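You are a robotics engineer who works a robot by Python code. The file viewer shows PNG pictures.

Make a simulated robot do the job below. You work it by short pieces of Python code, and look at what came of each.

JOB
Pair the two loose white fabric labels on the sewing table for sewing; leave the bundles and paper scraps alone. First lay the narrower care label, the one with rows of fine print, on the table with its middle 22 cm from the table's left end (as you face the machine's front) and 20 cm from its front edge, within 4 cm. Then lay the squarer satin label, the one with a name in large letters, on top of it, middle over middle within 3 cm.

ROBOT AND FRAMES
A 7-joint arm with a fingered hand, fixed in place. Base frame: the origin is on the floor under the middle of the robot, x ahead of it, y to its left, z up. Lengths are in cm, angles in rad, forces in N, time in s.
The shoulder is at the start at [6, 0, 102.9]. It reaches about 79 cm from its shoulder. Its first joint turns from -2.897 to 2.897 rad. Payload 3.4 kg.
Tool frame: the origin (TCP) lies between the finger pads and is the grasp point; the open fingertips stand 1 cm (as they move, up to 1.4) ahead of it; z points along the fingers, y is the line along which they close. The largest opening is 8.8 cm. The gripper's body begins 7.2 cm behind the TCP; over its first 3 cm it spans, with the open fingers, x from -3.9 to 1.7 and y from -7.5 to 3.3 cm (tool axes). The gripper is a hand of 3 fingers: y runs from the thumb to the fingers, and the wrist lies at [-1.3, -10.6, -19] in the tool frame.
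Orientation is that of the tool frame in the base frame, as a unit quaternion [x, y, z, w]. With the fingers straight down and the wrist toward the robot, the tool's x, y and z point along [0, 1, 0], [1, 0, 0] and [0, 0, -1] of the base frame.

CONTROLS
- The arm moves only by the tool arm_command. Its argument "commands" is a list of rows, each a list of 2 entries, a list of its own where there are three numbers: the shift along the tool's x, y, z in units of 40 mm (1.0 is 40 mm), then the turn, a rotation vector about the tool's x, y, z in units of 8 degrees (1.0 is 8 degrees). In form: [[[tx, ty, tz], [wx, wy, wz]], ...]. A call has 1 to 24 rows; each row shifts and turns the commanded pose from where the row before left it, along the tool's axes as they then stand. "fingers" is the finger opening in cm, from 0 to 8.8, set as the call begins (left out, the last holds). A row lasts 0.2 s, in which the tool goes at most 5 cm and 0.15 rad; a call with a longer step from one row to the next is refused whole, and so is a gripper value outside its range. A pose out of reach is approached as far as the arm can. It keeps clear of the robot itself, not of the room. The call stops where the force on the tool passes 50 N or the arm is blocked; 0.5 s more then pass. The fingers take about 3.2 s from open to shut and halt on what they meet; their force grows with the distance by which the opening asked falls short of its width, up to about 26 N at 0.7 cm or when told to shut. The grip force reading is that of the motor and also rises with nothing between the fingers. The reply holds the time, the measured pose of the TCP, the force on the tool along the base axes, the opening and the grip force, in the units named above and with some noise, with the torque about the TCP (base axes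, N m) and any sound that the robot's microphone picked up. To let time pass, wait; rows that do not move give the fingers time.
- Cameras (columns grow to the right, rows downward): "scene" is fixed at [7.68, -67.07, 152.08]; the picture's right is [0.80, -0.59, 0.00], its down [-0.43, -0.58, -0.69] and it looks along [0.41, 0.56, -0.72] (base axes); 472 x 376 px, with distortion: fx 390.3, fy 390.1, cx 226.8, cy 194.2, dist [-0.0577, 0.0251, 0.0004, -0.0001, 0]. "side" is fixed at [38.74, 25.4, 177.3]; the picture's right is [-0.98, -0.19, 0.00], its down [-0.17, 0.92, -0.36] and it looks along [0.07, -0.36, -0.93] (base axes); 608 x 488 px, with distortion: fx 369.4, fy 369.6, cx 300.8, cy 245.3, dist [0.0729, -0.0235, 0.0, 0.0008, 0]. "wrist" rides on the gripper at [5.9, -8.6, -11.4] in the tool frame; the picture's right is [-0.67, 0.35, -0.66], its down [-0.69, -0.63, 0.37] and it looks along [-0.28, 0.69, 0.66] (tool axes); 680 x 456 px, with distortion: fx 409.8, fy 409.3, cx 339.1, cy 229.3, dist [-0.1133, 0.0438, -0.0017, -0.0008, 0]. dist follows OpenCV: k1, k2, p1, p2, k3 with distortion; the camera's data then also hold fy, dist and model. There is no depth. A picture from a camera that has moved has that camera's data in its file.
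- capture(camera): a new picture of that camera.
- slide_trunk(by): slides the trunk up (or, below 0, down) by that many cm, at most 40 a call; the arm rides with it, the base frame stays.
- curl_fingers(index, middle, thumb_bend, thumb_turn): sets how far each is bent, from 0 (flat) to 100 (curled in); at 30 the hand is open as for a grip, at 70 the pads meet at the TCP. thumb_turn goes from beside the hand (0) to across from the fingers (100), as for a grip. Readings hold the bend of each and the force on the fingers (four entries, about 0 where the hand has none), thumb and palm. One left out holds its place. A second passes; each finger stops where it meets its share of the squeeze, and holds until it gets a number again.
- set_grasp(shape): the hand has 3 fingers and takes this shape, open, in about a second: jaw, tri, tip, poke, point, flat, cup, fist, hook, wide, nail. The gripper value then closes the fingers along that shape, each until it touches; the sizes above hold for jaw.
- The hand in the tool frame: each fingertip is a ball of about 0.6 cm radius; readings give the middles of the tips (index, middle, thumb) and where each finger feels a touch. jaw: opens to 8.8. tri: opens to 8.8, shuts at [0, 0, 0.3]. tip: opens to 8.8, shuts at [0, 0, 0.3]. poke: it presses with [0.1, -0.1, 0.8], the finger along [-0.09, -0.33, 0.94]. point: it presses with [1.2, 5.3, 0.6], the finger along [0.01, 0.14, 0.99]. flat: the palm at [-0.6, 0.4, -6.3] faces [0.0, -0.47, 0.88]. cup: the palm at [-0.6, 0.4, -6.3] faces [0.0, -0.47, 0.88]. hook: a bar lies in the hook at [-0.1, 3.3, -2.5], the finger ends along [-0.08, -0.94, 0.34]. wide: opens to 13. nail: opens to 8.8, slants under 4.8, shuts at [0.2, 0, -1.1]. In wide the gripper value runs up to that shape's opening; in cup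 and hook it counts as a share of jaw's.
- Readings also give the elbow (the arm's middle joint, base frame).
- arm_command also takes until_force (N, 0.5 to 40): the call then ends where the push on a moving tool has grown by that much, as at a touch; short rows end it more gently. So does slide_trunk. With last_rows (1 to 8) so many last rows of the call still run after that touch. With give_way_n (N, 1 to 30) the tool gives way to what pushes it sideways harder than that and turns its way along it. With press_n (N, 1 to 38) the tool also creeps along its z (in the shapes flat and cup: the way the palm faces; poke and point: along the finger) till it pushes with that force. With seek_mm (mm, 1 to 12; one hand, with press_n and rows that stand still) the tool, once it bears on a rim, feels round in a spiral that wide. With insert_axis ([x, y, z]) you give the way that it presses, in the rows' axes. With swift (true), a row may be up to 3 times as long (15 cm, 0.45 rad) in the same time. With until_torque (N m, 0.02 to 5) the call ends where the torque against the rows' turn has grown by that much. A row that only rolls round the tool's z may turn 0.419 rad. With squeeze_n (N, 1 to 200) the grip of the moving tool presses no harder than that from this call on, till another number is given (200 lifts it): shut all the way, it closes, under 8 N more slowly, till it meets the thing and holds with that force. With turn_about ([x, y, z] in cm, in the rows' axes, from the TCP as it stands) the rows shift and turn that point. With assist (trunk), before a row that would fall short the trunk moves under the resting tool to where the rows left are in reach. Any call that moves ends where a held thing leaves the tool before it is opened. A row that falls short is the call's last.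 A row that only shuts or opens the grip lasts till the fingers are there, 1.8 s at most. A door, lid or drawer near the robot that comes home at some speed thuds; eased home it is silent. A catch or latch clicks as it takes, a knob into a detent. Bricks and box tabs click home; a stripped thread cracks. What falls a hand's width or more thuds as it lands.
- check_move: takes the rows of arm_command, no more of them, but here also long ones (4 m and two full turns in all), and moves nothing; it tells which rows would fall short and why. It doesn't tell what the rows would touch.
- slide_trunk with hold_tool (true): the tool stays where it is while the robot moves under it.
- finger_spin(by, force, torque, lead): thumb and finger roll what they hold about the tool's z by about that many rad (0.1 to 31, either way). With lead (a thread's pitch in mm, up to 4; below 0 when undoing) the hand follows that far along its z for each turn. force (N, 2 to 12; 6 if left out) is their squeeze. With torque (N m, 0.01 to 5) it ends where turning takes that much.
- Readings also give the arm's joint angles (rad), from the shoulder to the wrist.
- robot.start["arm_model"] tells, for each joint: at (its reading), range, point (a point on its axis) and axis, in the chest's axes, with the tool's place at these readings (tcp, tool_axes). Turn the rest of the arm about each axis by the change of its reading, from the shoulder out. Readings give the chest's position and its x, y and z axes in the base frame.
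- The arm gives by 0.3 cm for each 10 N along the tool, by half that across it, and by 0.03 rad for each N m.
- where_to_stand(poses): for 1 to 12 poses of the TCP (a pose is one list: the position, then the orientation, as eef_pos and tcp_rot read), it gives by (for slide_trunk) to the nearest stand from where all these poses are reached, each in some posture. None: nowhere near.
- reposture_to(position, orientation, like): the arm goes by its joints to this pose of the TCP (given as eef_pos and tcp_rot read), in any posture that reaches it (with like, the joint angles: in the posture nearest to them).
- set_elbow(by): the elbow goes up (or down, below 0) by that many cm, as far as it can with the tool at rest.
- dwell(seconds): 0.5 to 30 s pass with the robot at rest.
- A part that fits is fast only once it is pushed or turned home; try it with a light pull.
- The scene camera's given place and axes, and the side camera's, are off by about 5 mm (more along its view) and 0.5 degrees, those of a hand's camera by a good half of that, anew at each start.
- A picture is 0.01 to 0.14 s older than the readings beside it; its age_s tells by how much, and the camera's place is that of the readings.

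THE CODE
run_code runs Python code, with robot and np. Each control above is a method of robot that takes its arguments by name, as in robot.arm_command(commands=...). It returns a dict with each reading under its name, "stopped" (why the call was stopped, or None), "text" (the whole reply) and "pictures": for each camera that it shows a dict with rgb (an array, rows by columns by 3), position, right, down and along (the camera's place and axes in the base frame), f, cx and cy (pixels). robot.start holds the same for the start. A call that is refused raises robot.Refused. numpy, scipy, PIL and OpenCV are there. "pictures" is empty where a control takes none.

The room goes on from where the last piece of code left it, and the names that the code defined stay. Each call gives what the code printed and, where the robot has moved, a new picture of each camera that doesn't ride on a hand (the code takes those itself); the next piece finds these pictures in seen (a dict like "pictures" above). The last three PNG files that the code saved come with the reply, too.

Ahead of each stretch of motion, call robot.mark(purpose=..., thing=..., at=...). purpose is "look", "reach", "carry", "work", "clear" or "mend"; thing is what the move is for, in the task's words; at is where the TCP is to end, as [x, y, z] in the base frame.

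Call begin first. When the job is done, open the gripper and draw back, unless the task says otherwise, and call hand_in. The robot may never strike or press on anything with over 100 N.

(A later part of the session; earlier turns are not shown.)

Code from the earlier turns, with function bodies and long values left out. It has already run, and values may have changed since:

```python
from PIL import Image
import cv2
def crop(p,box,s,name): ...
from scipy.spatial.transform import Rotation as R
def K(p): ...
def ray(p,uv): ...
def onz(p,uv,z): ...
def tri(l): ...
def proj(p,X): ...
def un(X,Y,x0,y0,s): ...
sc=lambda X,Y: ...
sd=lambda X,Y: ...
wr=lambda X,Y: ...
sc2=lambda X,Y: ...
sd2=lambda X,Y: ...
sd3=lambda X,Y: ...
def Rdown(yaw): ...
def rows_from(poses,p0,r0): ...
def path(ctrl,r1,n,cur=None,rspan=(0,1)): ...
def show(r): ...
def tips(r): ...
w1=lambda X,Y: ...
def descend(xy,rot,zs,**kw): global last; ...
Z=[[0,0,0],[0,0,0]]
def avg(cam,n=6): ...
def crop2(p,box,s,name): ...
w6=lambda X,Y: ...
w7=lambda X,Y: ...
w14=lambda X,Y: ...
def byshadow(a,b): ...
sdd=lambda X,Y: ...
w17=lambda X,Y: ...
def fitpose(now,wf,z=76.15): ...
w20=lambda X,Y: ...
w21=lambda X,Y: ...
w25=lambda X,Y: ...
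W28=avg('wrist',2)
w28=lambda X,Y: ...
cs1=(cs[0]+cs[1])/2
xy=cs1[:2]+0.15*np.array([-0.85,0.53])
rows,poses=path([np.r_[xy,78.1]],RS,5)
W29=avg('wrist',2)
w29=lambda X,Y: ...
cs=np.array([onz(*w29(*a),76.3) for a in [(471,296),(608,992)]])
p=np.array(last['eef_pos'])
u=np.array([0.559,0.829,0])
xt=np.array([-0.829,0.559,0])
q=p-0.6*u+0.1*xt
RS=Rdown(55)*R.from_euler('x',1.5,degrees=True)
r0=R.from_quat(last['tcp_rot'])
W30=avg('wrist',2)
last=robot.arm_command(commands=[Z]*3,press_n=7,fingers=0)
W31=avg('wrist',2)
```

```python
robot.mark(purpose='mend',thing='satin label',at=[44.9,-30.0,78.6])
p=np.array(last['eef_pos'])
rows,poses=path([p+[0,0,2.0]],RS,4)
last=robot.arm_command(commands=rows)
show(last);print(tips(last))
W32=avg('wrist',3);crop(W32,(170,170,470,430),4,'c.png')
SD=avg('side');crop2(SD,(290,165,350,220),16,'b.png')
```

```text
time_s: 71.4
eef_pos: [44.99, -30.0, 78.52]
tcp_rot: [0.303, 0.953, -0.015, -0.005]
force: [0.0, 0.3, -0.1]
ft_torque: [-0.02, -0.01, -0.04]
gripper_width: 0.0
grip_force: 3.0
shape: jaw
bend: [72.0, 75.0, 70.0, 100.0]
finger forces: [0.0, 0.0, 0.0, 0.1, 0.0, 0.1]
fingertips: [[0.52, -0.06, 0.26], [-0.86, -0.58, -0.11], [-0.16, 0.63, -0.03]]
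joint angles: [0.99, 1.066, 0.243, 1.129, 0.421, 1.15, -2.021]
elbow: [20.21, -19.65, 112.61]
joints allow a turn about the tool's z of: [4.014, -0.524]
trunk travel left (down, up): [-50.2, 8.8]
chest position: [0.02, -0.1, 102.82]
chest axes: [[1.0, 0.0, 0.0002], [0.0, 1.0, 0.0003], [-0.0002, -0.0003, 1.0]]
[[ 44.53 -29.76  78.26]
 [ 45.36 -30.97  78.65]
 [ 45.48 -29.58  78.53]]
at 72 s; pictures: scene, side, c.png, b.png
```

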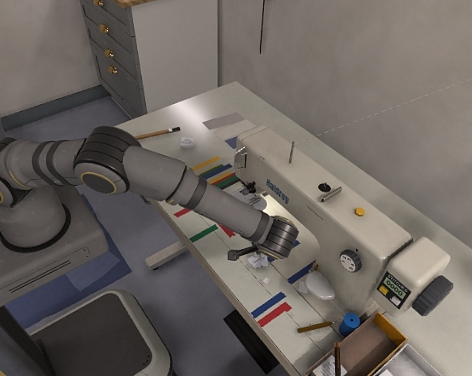

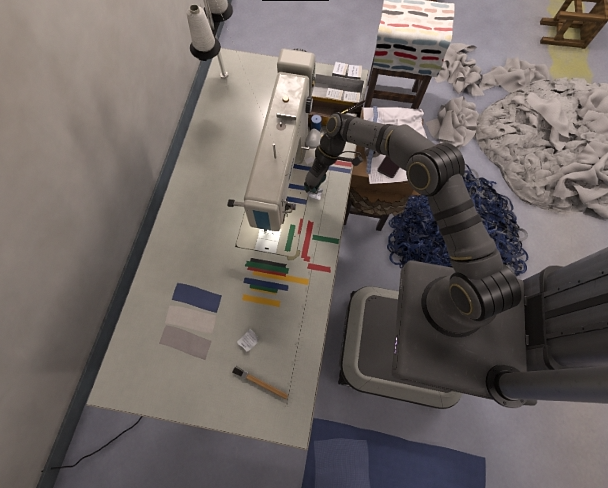

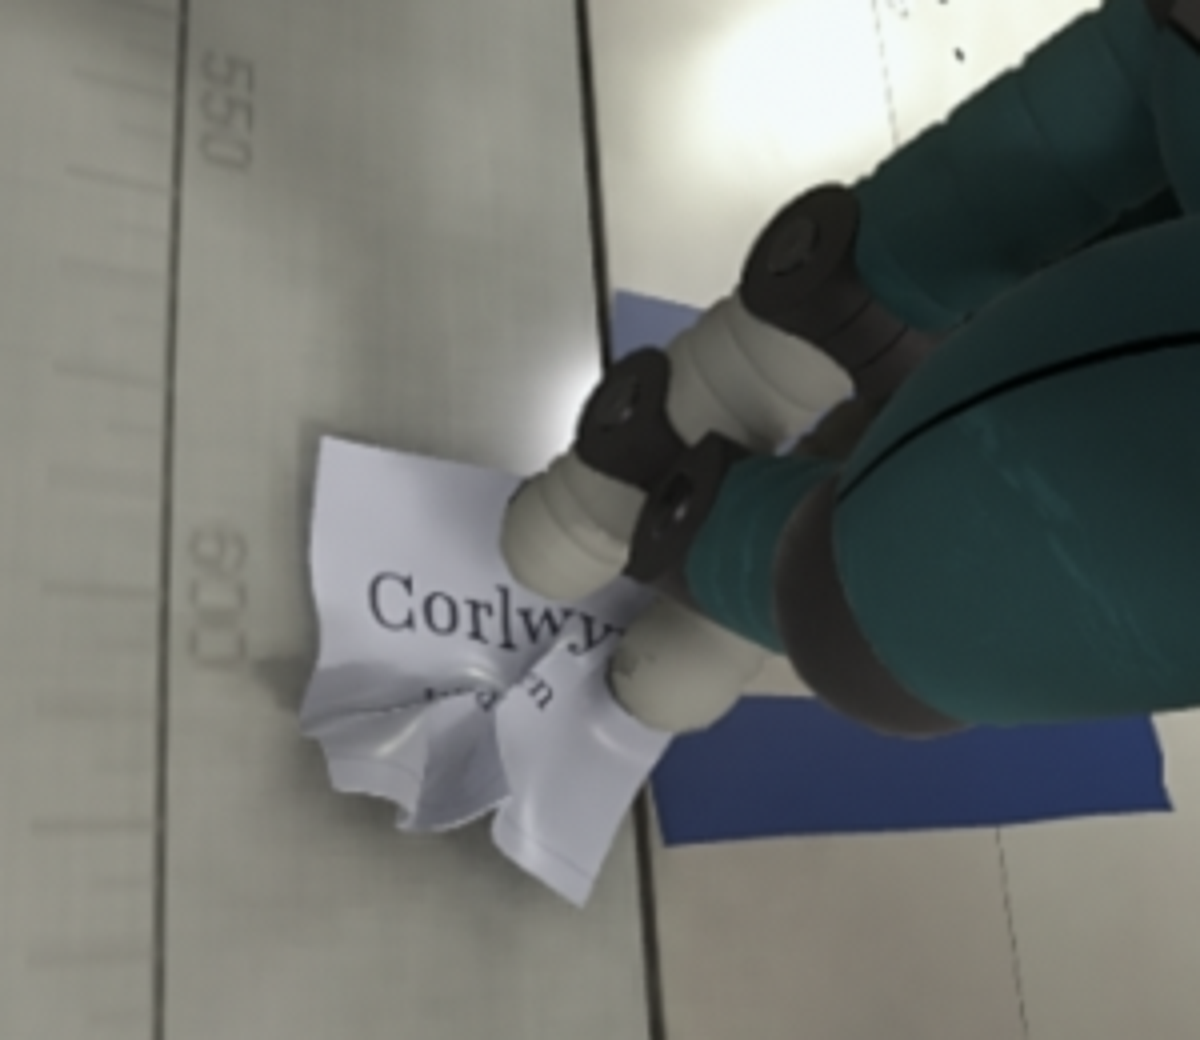

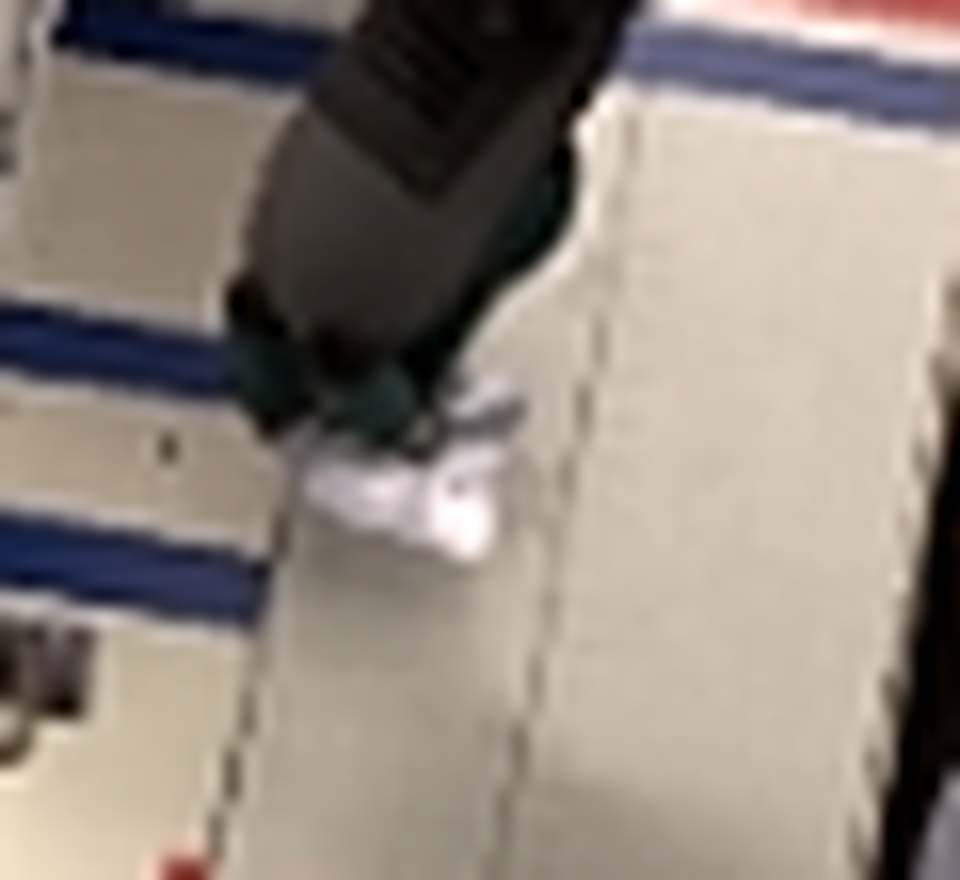

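```python
w32=lambda X,Y:(W32,un(X,Y,170,170,4))
for n,a in [('TL',(322,435)),('BL',(335,790)),('BR',(583,908)),('ridge0',(505,685)),('ridge1',(500,800)),('r2',(410,830)),('left',(300,725))]:
    print(n,[onz(*w32(*a),z) for z in (76.2,76.7,77.2)])
robot.mark(purpose='mend',thing='satin label',at=[44.3,-31.0,77.0])
rows,poses=path([(44.7,-30.4,79.6),(44.3,-31.0,79.3)],Rdown(0),10)
print(robot.check_move(commands=rows)['text'])
last=robot.arm_command(commands=rows,fingers=2.3)
show(last);print(tips(last))
W33=avg('wrist',3);crop(W33,(130,190,430,450),4,'c.png')
SD=avg('side');crop2(SD,(290,165,350,220),16,'b.png')
S=avg('scene');crop2(S,(235,240,285,285),20,'a.png')
```

```text
TL [array([ 43.16, -28.51,  76.2 ]), array([ 42.89, -28.68,  76.7 ]), array([ 42.61, -28.85,  77.2 ])]
BL [array([ 43.26, -31.94,  76.2 ]), array([ 42.98, -31.99,  76.7 ]), array([ 42.7 , -32.04,  77.2 ])]
BR [array([ 46.05, -33.15,  76.2 ]), array([ 45.67, -33.15,  76.7 ]), array([ 45.29, -33.15,  77.2 ])]
ridge0 [array([ 45.23, -30.92,  76.2 ]), array([ 44.88, -31.  ,  76.7 ]), array([ 44.53, -31.09,  77.2 ])]
ridge1 [array([ 45.1 , -32.06,  76.2 ]), array([ 44.76, -32.1 ,  76.7 ]), array([ 44.41, -32.15,  77.2 ])]
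r2 [array([ 44.05, -32.32,  76.2 ]), array([ 43.75, -32.36,  76.7 ]), array([ 43.44, -32.39,  77.2 ])]
left [array([ 42.9 , -31.35,  76.2 ]), array([ 42.63, -31.42,  76.7 ]), array([ 42.37, -31.49,  77.2 ])]
every row is in reach
fingertips at the last pose, as now bent (base frame): [[44.1, -30.4, 79.1], [43.6, -31.9, 79.5], [44.8, -31.1, 79.5]]
time_s: 74.0
eef_pos: [43.99, -30.95, 79.24]
tcp_rot: [0.705, 0.709, -0.001, 0.0]
force: [-0.1, -0.9, 0.8]
ft_torque: [0.0, 0.01, 0.02]
gripper_width: 2.28
grip_force: 0.0
shape: jaw
bend: [60.0, 59.0, 59.0, 100.0]
finger forces: [0.1, 0.0, 0.0, 0.0, 0.0, 0.0]
fingertips: [[0.52, 1.72, 0.27], [-0.99, 1.8, 0.43], [-0.01, -1.82, 0.14]]
joint angles: [1.1, 0.754, 0.29, 1.717, 0.848, 0.414, -1.67]
elbow: [16.34, -17.65, 119.85]
joints allow a turn about the tool's z of: [3.142, -1.571]
trunk travel left (down, up): [-50.2, 8.8]
chest position: [-0.0, -0.08, 102.82]
chest axes: [[1.0, 0.0, 0.0004], [0.0, 1.0, 0.0001], [-0.0004, -0.0001, 1.0]]
[[ 45.71 -30.42  78.97]
 [ 45.79 -31.93  78.81]
 [ 42.17 -30.97  79.1 ]]
at 74 s; pictures: scene, side, c.png, b.png, a.png
```

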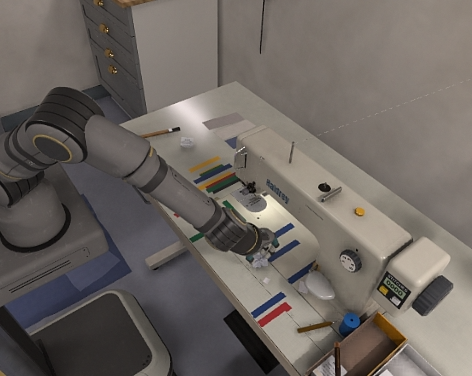

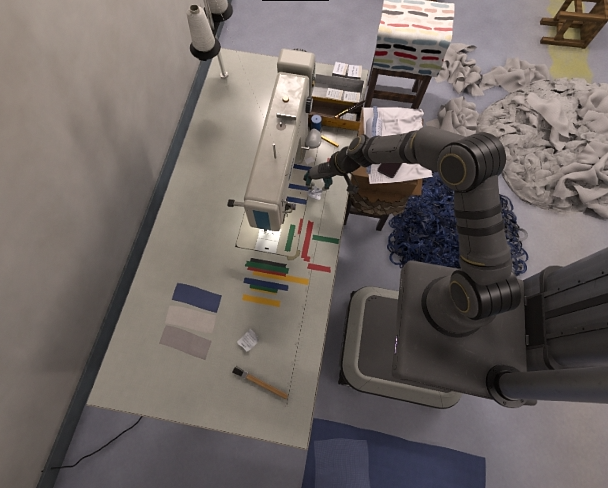

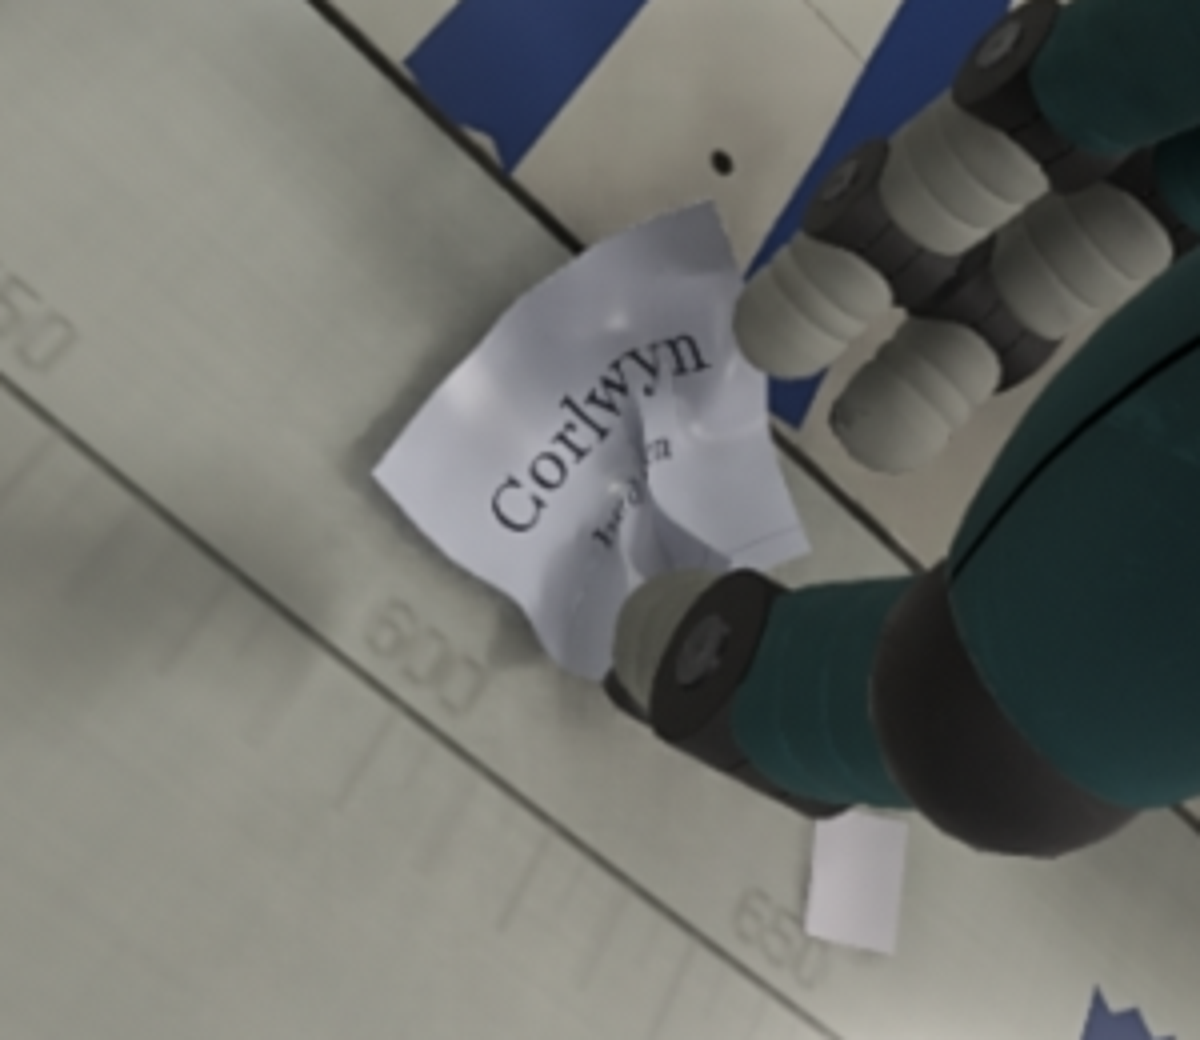

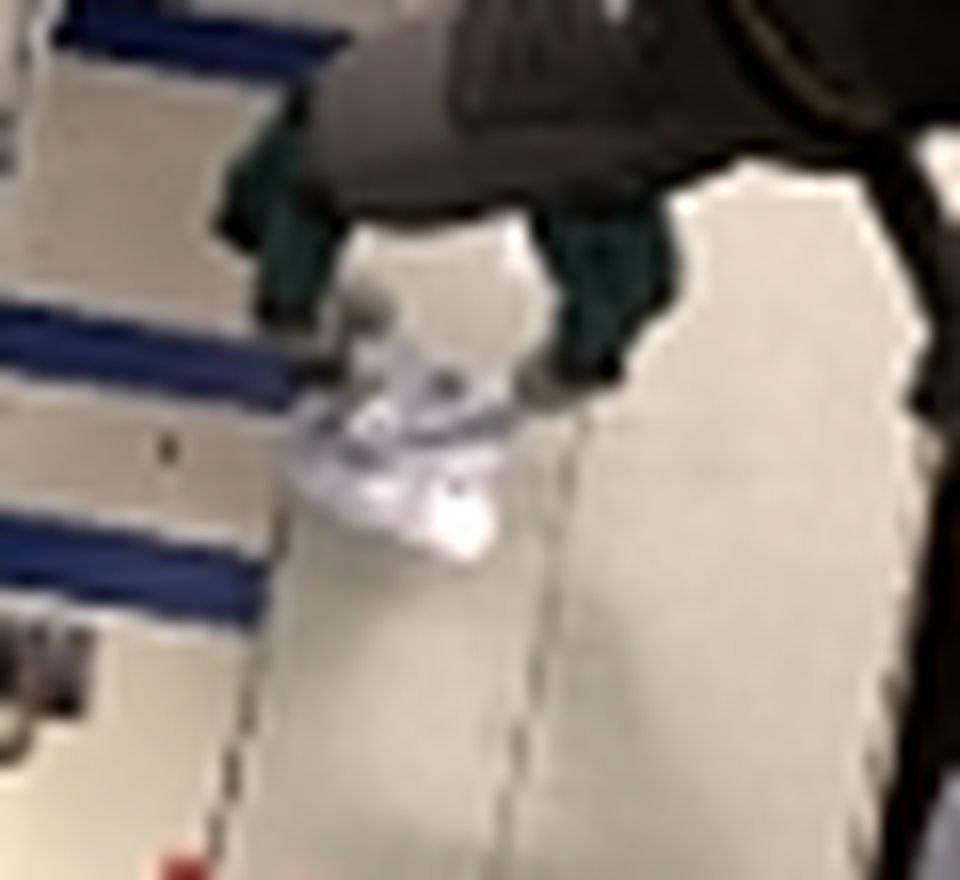

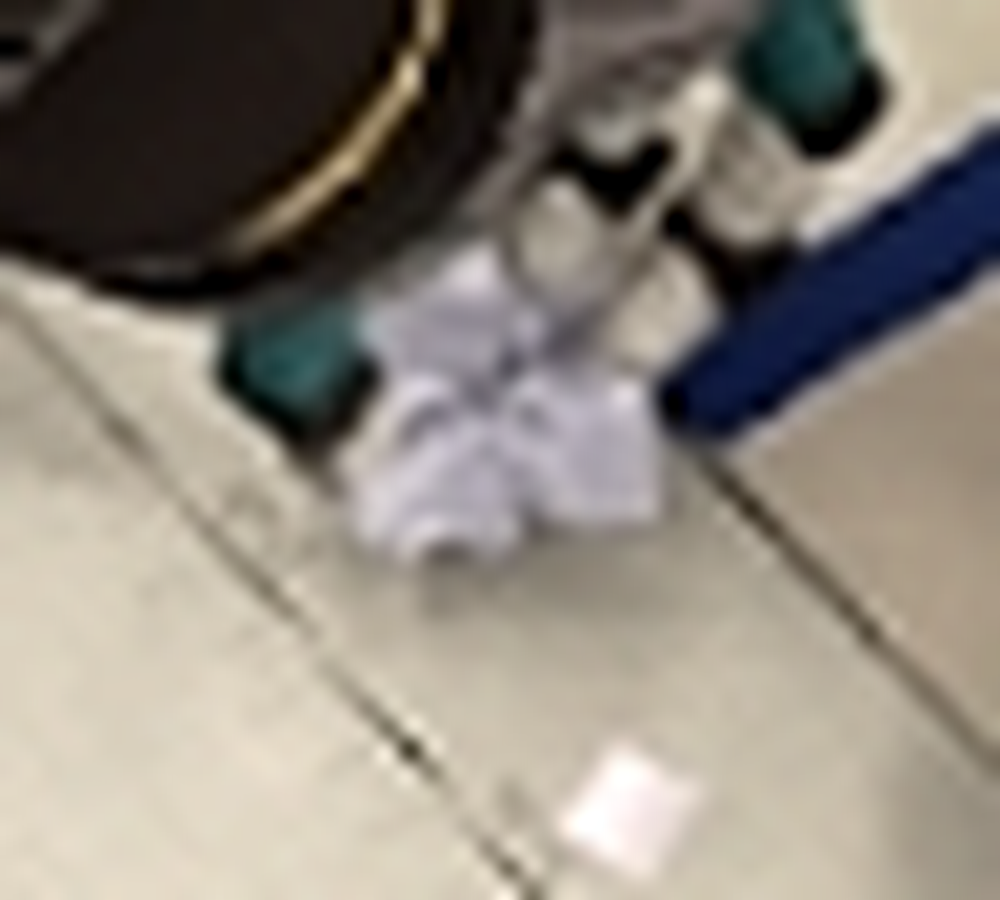

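```python
w33=lambda X,Y:(W33,un(X,Y,130,190,4))
for n,a,b in [('TL',(322,435),(371,472)),('BR',(583,908),(812,550)),('C',(392,602),(513,507)),('l',(505,617),(588,420)),('b',(432,697),(604,538)),('d',(486,698),(635,497)),('n',(541,697),(661,448)),('r1',(508,800),(727,560)),('left',(300,725),(600,682)),('tape',(617,290),(404,62)),('tape2',(665,846),(800,429))]:
    print(n,tri([w32(*a),w33(*b)]))
for n,b in [('TR',(711,200)),('n2',(687,352)),('Redge',(770,420)),('Tmid',(520,298))]: print(n,onz(*w33(*b),76.25))
def ortho(p,c,z,half=4,s=110):
    g=np.linspace(-half,half,2*half*s)
    X,Y=np.meshgrid(c[0]+g,c[1]-g)
    uv=proj(p,np.c_[X.ravel(),Y.ravel(),np.full(X.size,z)]).reshape(X.shape+(2,)).astype(np.float32)
    im=cv2.remap(p['rgb'],uv[...,0],uv[...,1],cv2.INTER_CUBIC)
    im=np.clip((im.astype(float)-40)*1.6,0,255).astype(np.uint8)
    for k in range(-half,half+1):
        cv2.putText(im,str(c[0]+k),((k+half)*s,15),0,.5,(255,0,0),1);cv2.putText(im,str(c[1]-k),(0,(k+half)*s),0,.5,(255,0,0),1)
        for j in range(-half,half+1): cv2.circle(im,((k+half)*s,(j+half)*s),2,(255,0,0),-1)
    return im
Image.fromarray(np.hstack([ortho(W32,(45,-31),76.4,4,90),ortho(W33,(45,-31),76.4,4,90)])).save('a.png')
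```

```text
TL (array([ 43.  , -28.54,  76.24]), [0.12, 0.12])
BR (array([ 45.58, -33.14,  76.61]), [0.13, 0.13])
C (array([ 43.94, -30.08,  75.9 ]), [0.15, 0.15])
l (array([ 45.2, -30.2,  76.1]), [0.12, 0.12])
b (array([ 44.23, -31.05,  76.13]), [0.14, 0.14])
d (array([ 44.78, -31.07,  76.27]), [0.14, 0.14])
n (array([ 45.46, -31.05,  76.27]), [0.13, 0.13])
r1 (array([ 44.58, -32.11,  76.84]), [0.14, 0.14])
left (array([ 42.48, -31.44,  76.85]), [0.06, 0.06])
tape (array([ 47.06, -26.19,  76.06]), [0.13, 0.13])
tape2 (array([ 47.12, -32.57,  76.1 ]), [0.12, 0.12])
TR [ 48.46 -29.97  76.25]
n2 [ 46.53 -30.7   76.25]
Redge [ 46.64 -32.04  76.25]
Tmid [ 45.52 -28.73  76.25]
at 74 s; pictures: a.png
```

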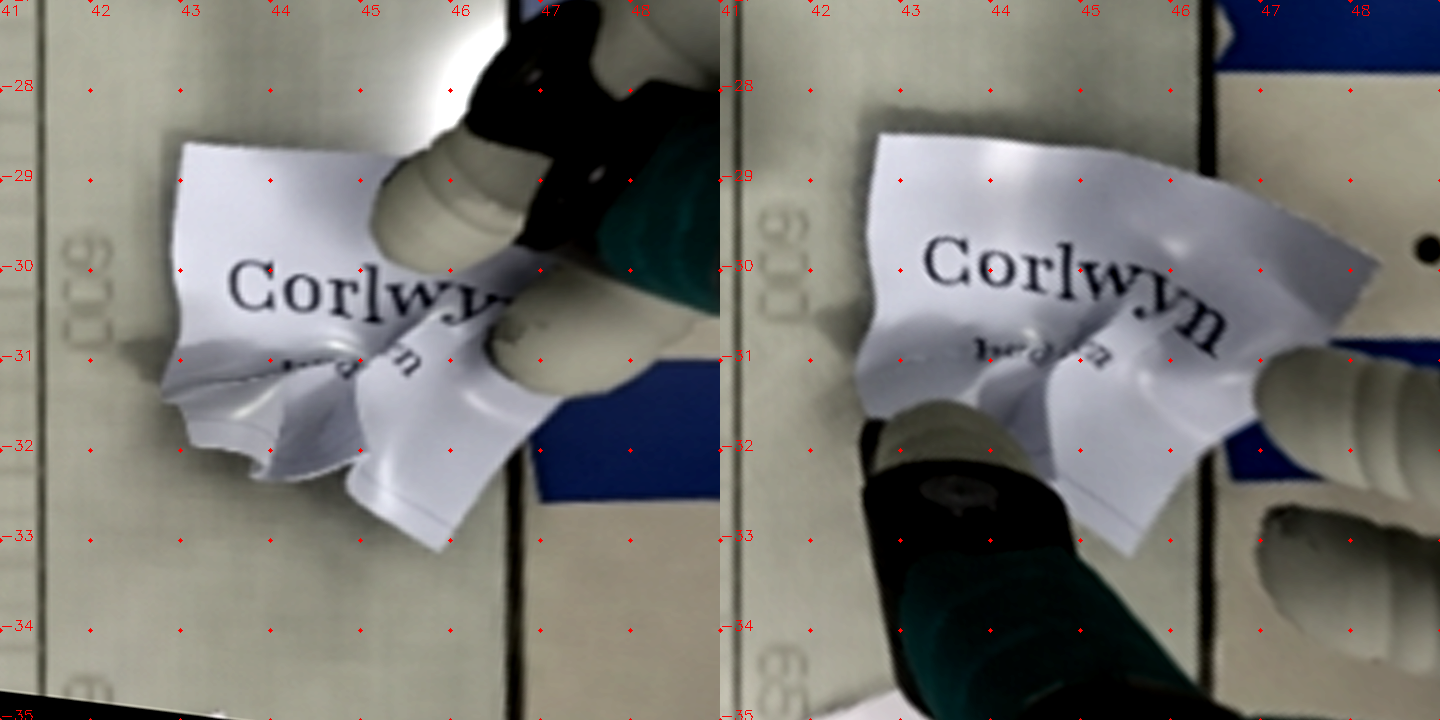

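```python
RS=Rdown(-25)
robot.mark(purpose='mend',thing='satin label',at=[44.75,-30.85,77.0])
rows,poses=path([(44.7,-30.85,79.0),(44.72,-30.85,77.9)],RS,6,rspan=(0,0.8))
print(robot.check_move(commands=rows)['text'])
last=robot.arm_command(commands=rows)
print(last['eef_pos'],tips(last))
descend((44.72,-30.85),RS,[77.6,77.4,77.25],until_force=2.5)
last=robot.arm_command(commands=[Z]*4,press_n=6)
show(last);print(tips(last))
W34=avg('wrist',2);crop(W34,(170,170,470,430),4,'b.png')
```

```text
every row is in reach
fingertips at the last pose, as now bent (base frame): [[46.7, -31.1, 77.6], [46.1, -32.6, 77.5], [43.3, -30.1, 77.7]]
[44.97, -30.94, 78.07] [[ 46.75 -31.19  77.8 ]
 [ 46.18 -32.6   77.63]
 [ 43.32 -30.18  77.93]]
time_s: 77.9
eef_pos: [44.42, -30.75, 76.93]
tcp_rot: [0.843, 0.537, -0.001, 0.001]
force: [-0.5, -0.5, 7.7]
mean force: [0.11, 0.36, 5.1]
ft_torque: [0.04, 0.03, 0.02]
gripper_width: 2.36
grip_force: 0.1
shape: jaw
bend: [60.0, 60.0, 59.0, 100.0]
finger forces: [2.2, 0.1, 0.1, 0.1, 1.3, 0.1]
fingertips: [[0.53, 1.64, 0.29], [-0.99, 1.74, 0.35], [-0.01, -1.82, 0.14]]
touch: [[0.85, 1.79, 1.02], -, [0.32, -2.09, 0.91]]
joint angles: [1.166, 0.789, 0.466, 1.843, 1.019, -0.047, -1.52]
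elbow: [15.8, -18.43, 119.16]
joints allow a turn about the tool's z of: [2.618, -1.92]
trunk travel left (down, up): [-50.2, 8.8]
chest position: [-0.13, 0.09, 102.92]
chest axes: [[1.0, 0.0, 0.0008], [0.0, 1.0, -0.0003], [-0.0008, 0.0003, 1.0]]
[[ 46.13 -30.96  76.64]
 [ 45.58 -32.38  76.58]
 [ 42.77 -29.99  76.79]]
at 78 s; pictures: scene, side, b.png
```

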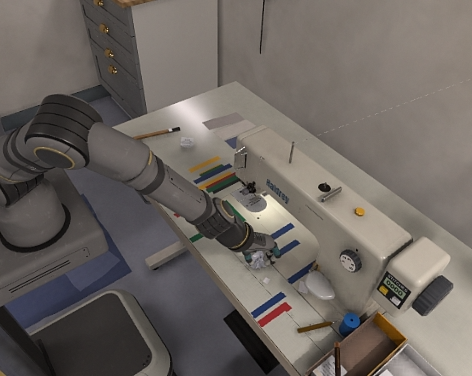

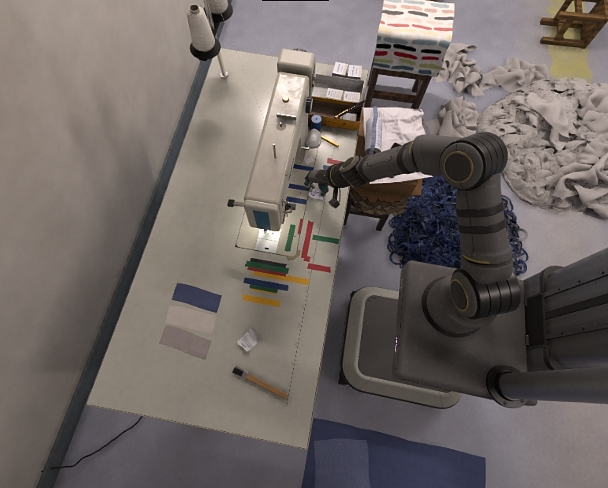

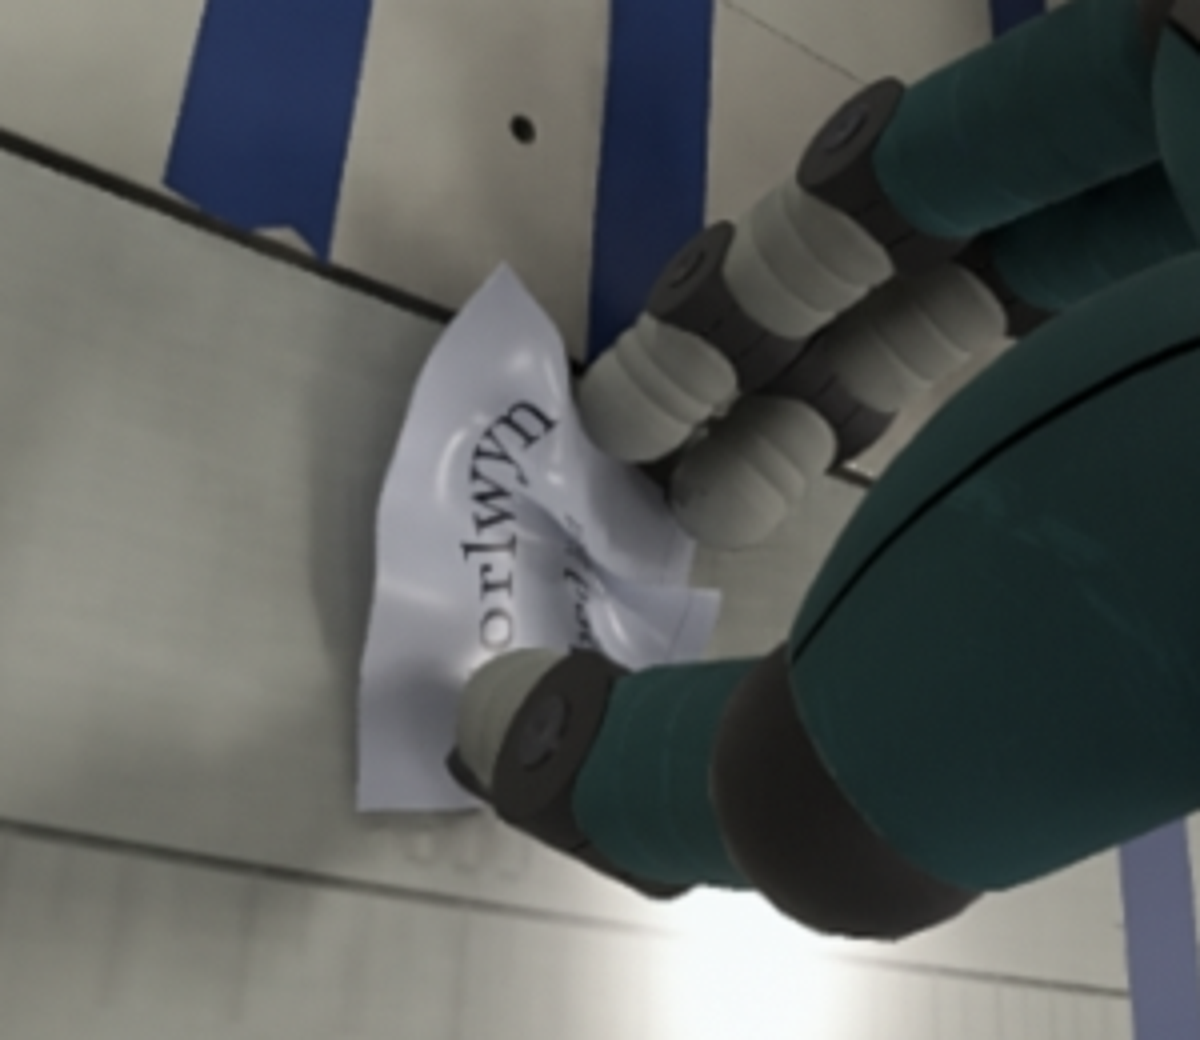

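```python
last=robot.arm_command(commands=[Z],press_n=6,fingers=1.25)
show(last);print(tips(last))
W35=avg('wrist',2);crop(W35,(170,170,470,430),4,'b.png')
```

```text
time_s: 79.1
eef_pos: [44.55, -30.88, 76.84]
tcp_rot: [0.843, 0.537, -0.001, 0.001]
force: [-0.4, 0.8, 3.1]
ft_torque: [0.0, 0.01, -0.02]
gripper_width: 0.82
grip_force: 5.3
shape: jaw
bend: [71.0, 70.0, 68.0, 100.0]
finger forces: [0.0, 0.1, 0.1, 0.0, 0.0, 0.0]
fingertips: [[0.51, 0.59, 0.16], [-0.89, 0.68, 0.16], [-0.04, -0.05, -0.16]]
joint angles: [1.171, 0.794, 0.473, 1.843, 1.016, -0.052, -1.52]
elbow: [15.22, -18.43, 118.96]
joints allow a turn about the tool's z of: [2.618, -1.92]
trunk travel left (down, up): [-50.2, 8.8]
chest position: [-0.12, 0.06, 102.92]
chest axes: [[1.0, 0.0, 0.0007], [0.0, 1.0, 0.0], [-0.0007, 0.0, 1.0]]
[[ 45.3  -30.67  76.68]
 [ 44.79 -31.97  76.68]
 [ 44.49 -30.89  77.  ]]
at 80 s; pictures: scene, side, b.png
```

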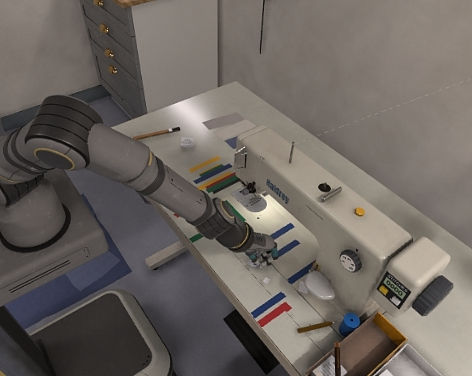

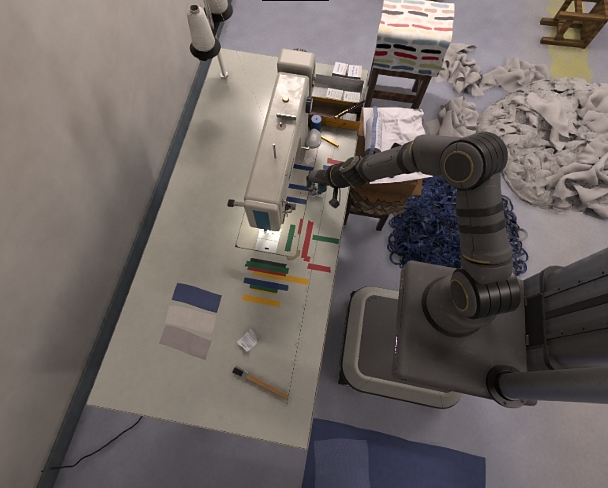

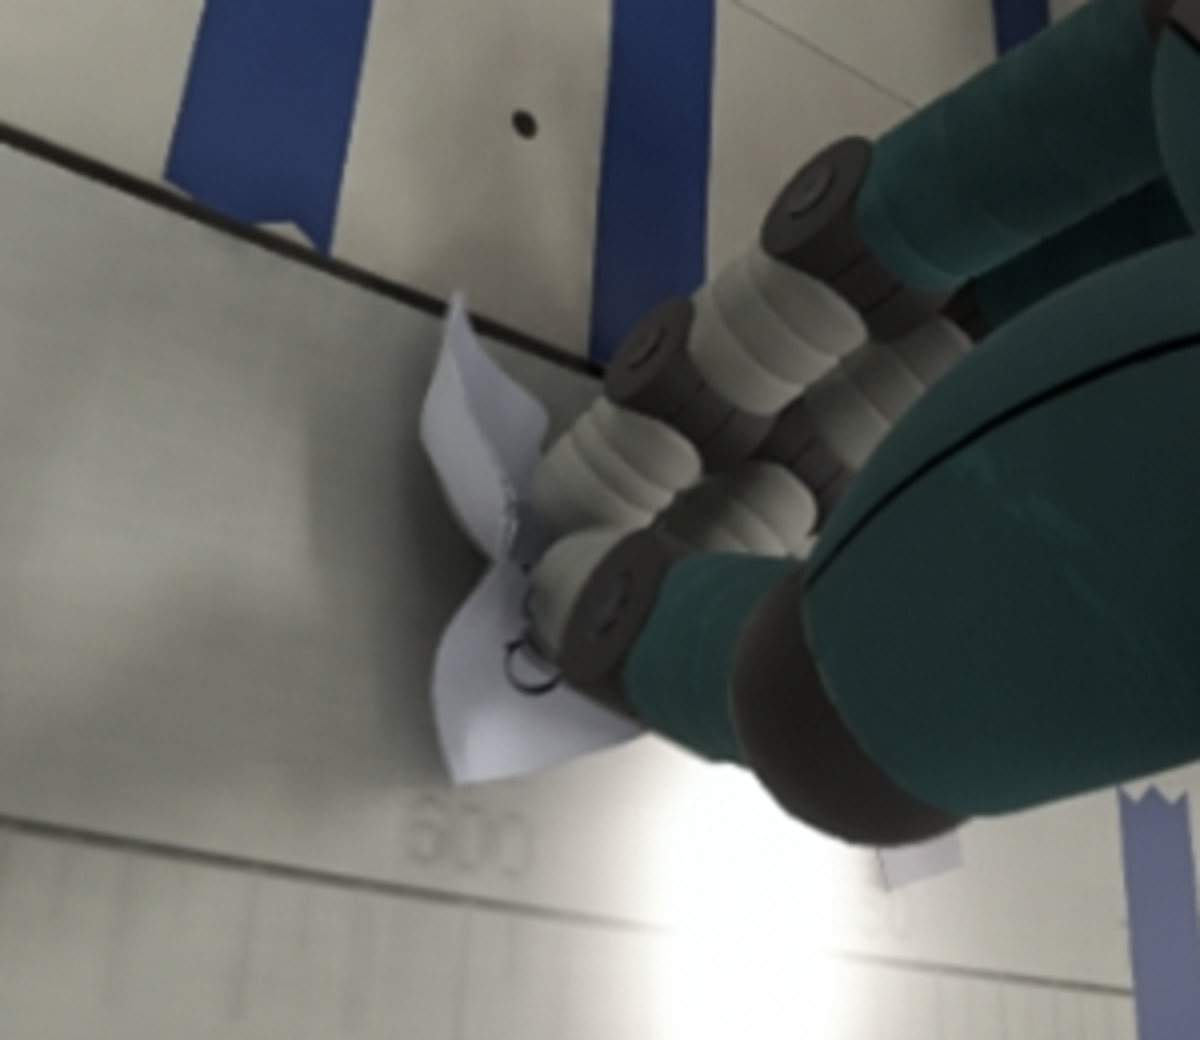

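```python
last=robot.arm_command(commands=[Z],fingers=0,squeeze_n=12)
show(last)
W36=avg('wrist',2);crop(W36,(170,170,470,430),4,'a.png')
robot.mark(purpose='carry',thing='satin label',at=[54.5,16.2,77.3])
p=np.array(last['eef_pos'])
rows,poses=path([p+[0,0,2.5],p+[-0.8,0.8,3.8]],Rdown(-22),6)
last=robot.arm_command(commands=rows)
show(last);print(tips(last))
W37=avg('wrist',2);crop(W37,(170,170,470,430),4,'b.png')
S=avg('scene');crop2(S,(230,225,290,285),16,'c.png')
```

```text
time_s: 80.2
eef_pos: [44.59, -30.84, 76.86]
tcp_rot: [0.843, 0.537, -0.001, 0.001]
force: [-0.2, 0.0, 3.4]
mean force: [-0.04, 0.03, 4.66]
ft_torque: [0.01, -0.07, 0.01]
gripper_width: 0.44
grip_force: 12.2
shape: jaw
bend: [71.0, 71.0, 74.0, 100.0]
finger forces: [0.1, 0.1, 0.1, 0.1, 0.0, 0.0]
fingertips: [[0.36, 0.41, 0.17], [-0.8, 0.56, 0.15], [0.04, -0.21, -0.01]]
joint angles: [1.169, 0.792, 0.471, 1.843, 1.016, -0.051, -1.52]
elbow: [15.64, -18.38, 119.14]
joints allow a turn about the tool's z of: [2.618, -1.92]
trunk travel left (down, up): [-50.2, 8.8]
chest position: [-0.1, 0.06, 102.91]
chest axes: [[1.0, 0.0, 0.0005], [0.0, 1.0, 0.0], [-0.0005, 0.0, 1.0]]
time_s: 81.9
eef_pos: [43.65, -30.09, 80.59]
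tcp_rot: [0.83, 0.558, 0.0, 0.002]
force: [-0.1, -0.4, -0.1]
ft_torque: [-0.01, 0.01, 0.01]
gripper_width: 0.4
grip_force: 11.3
shape: jaw
bend: [71.0, 71.0, 73.0, 100.0]
finger forces: [0.1, 0.0, 0.1, 0.0, 0.1, 0.0]
fingertips: [[0.5, 0.28, 0.2], [-0.8, 0.56, 0.15], [0.0, -0.07, 0.04]]
joint angles: [1.087, 0.625, 0.353, 1.913, 1.033, 0.084, -1.482]
elbow: [15.64, -15.06, 122.1]
joints allow a turn about the tool's z of: [2.967, -2.094]
trunk travel left (down, up): [-50.2, 8.8]
chest position: [-0.1, 0.06, 102.91]
chest axes: [[1.0, 0.0, 0.0005], [0.0, 1.0, 0.0], [-0.0005, 0.0, 1.0]]
[[ 44.1  -29.73  80.39]
 [ 43.87 -31.04  80.44]
 [ 43.59 -30.06  80.55]]
at 82 s; pictures: scene, side, a.png, b.png, c.png
```

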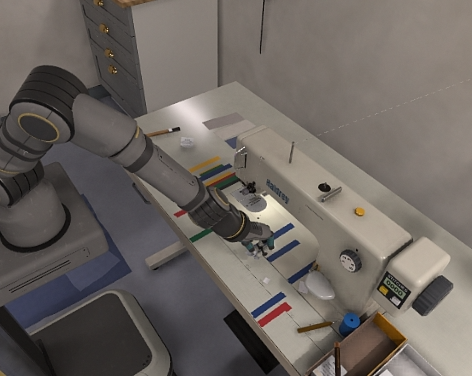

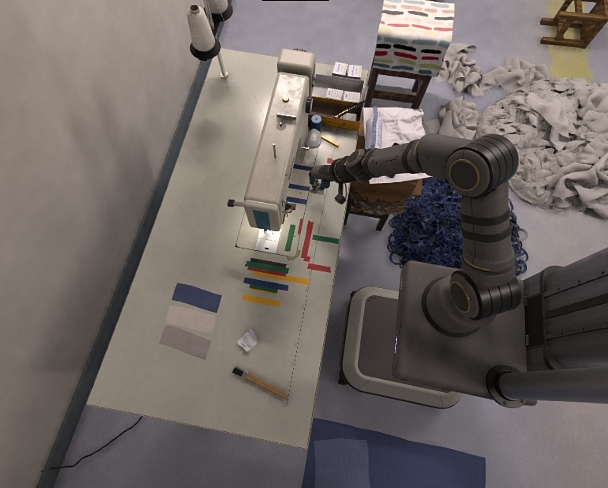

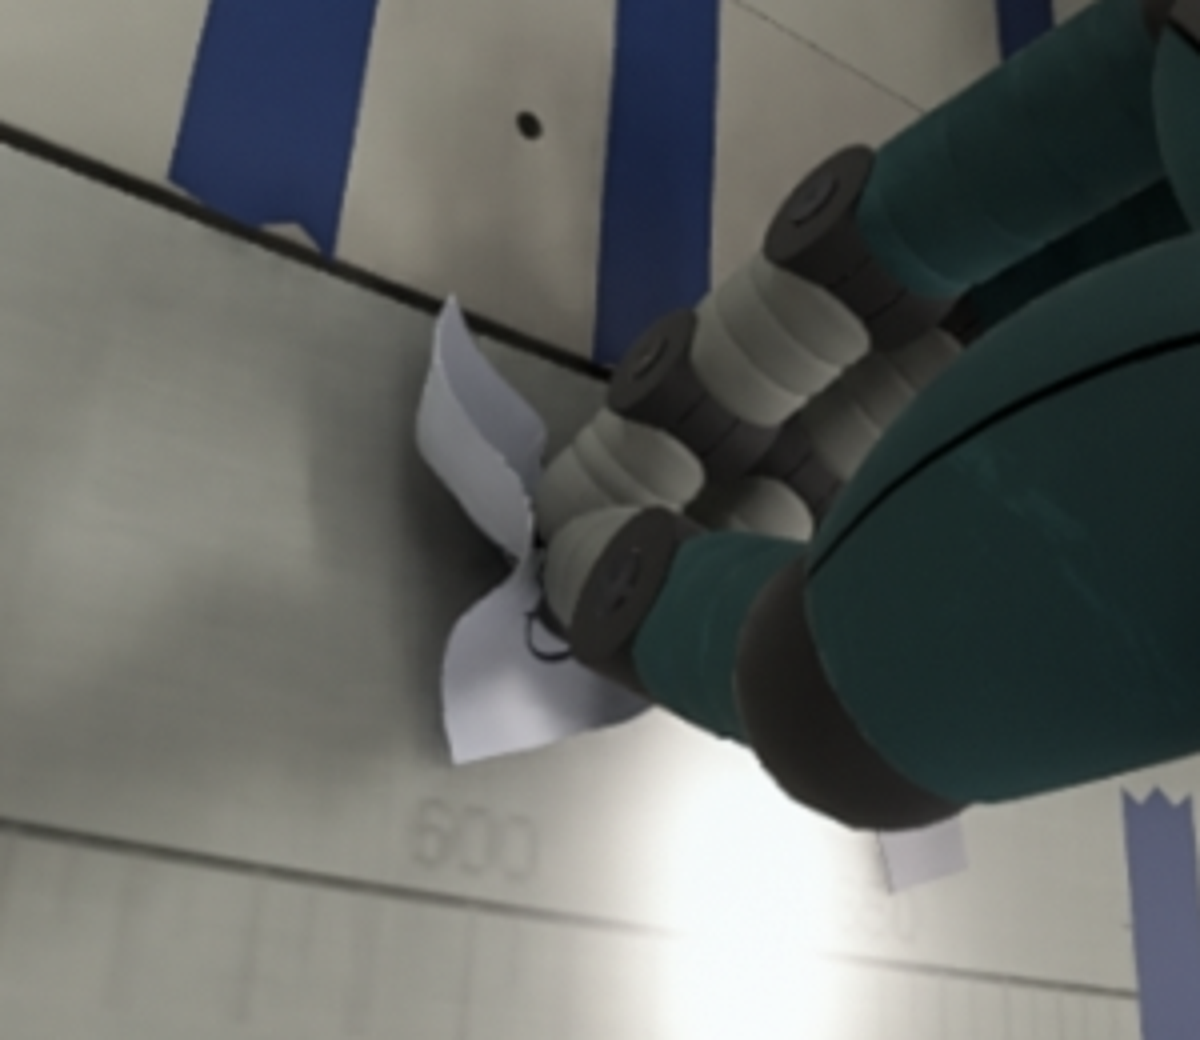

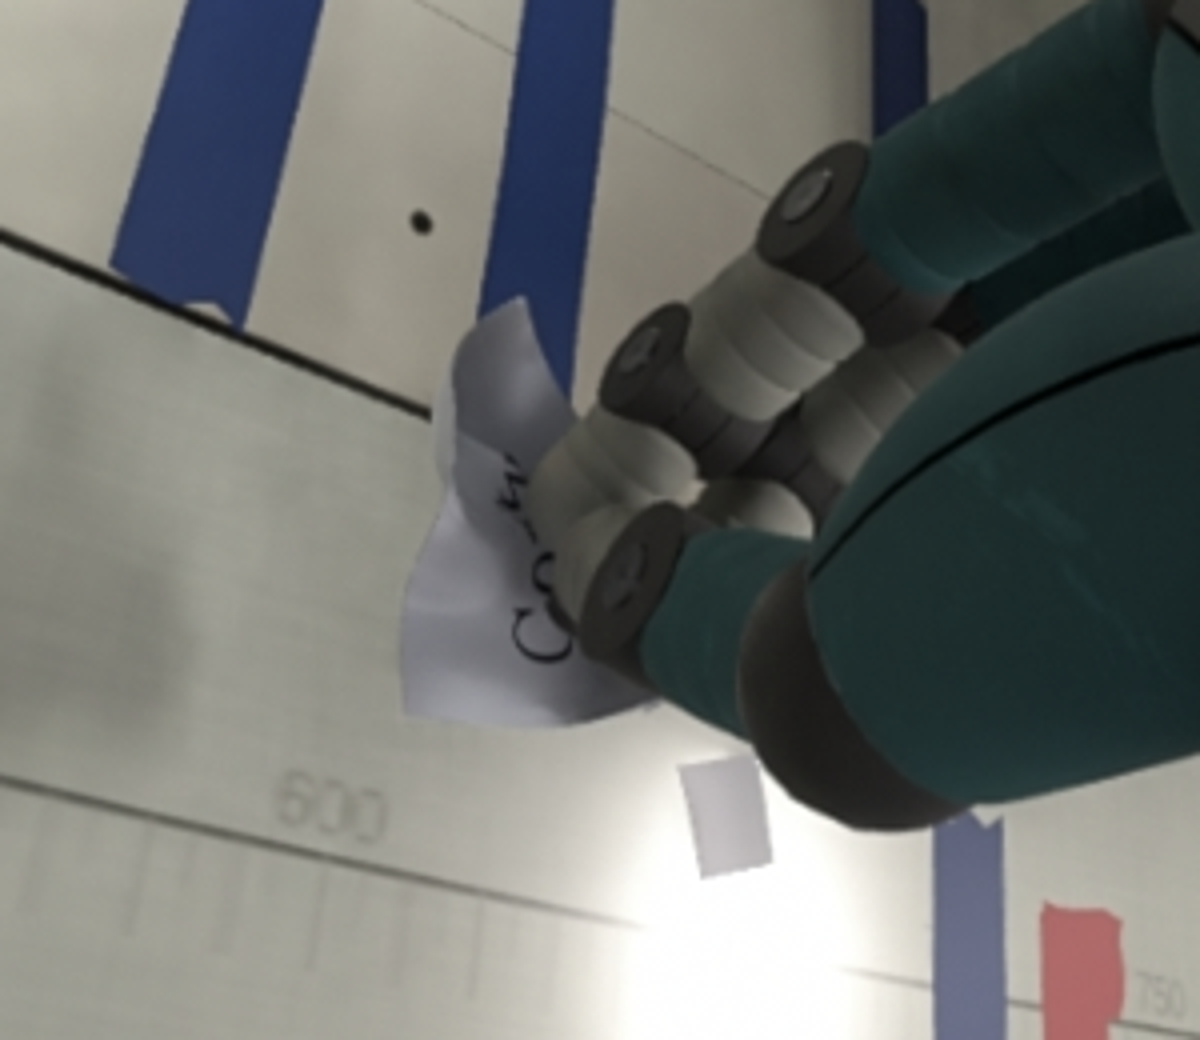

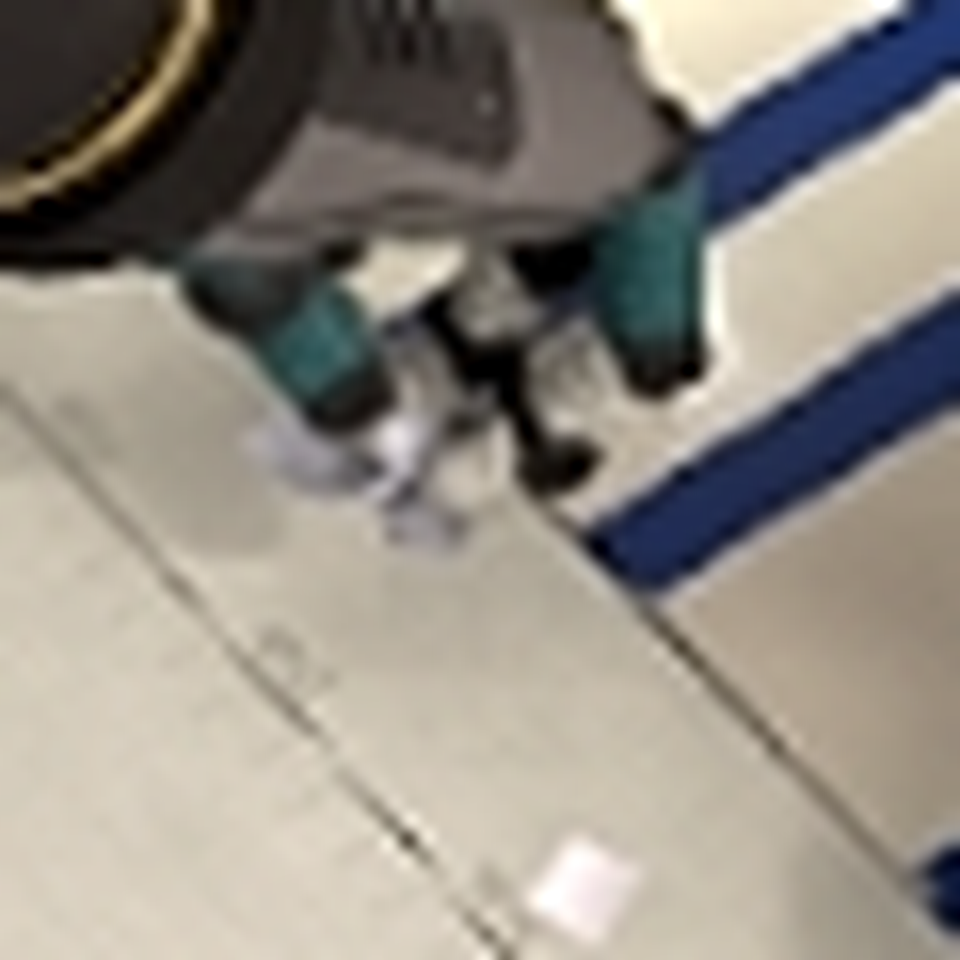

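```python
rows,poses=path([(39,-24,83),(38,-5,83),(54.6,16.1,85),(54.6,16.1,79.6)],Rdown(50),20,rspan=(0,0.9))
print(robot.check_move(commands=rows)['text'])
print(np.array([p for p,_ in poses])[::2])
last=robot.arm_command(commands=rows)
show(last);print(tips(last))
W38=avg('wrist',2);crop(W38,(130,170,430,430),4,'c.png')
SD=avg('side');crop2(SD,(220,310,280,365),16,'b.png')
S=avg('scene');crop2(S,(168,115,210,160),22,'a.png')
```

```text
every row is in reach
fingertips at the last pose, as now bent (base frame): [[54.6, 16.8, 79.4], [55.7, 16.0, 79.4], [54.7, 16.1, 79.6]]
[[ 43.39 -29.73  80.72]
 [ 42.15 -27.18  81.38]
 [ 41.12 -21.78  82.13]
 [ 41.35 -15.19  82.68]
 [ 42.61  -8.69  83.01]
 [ 44.62  -2.38  83.18]
 [ 47.22   3.72  83.15]
 [ 50.31   9.57  82.76]
 [ 53.22  14.19  81.73]
 [ 54.55  16.04  80.06]]
time_s: 86.6
eef_pos: [54.7, 16.22, 79.36]
tcp_rot: [0.342, 0.94, 0.0, -0.002]
force: [0.6, -0.6, -0.1]
ft_torque: [-0.03, -0.03, 0.02]
gripper_width: 0.39
grip_force: 12.3
shape: jaw
bend: [71.0, 71.0, 73.0, 100.0]
finger forces: [0.1, 0.1, 0.0, 0.1, 0.0, 0.1]
fingertips: [[0.5, 0.28, 0.2], [-0.8, 0.56, 0.15], [0.0, -0.07, 0.04]]
joint angles: [0.154, 0.801, 0.403, 1.663, 0.595, 0.3, -1.34]
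elbow: [26.88, -1.94, 118.59]
joints allow a turn about the tool's z of: [2.618, -1.396]
trunk travel left (down, up): [-50.2, 8.8]
chest position: [0.03, 0.06, 102.83]
chest axes: [[1.0, 0.0, 0.0], [0.0, 1.0, -0.0006], [0.0, 0.0006, 1.0]]
[[54.5  16.76 79.16]
 [55.67 16.14 79.21]
 [54.65 16.17 79.32]]
at 87 s; pictures: scene, side, c.png, b.png, a.png
```

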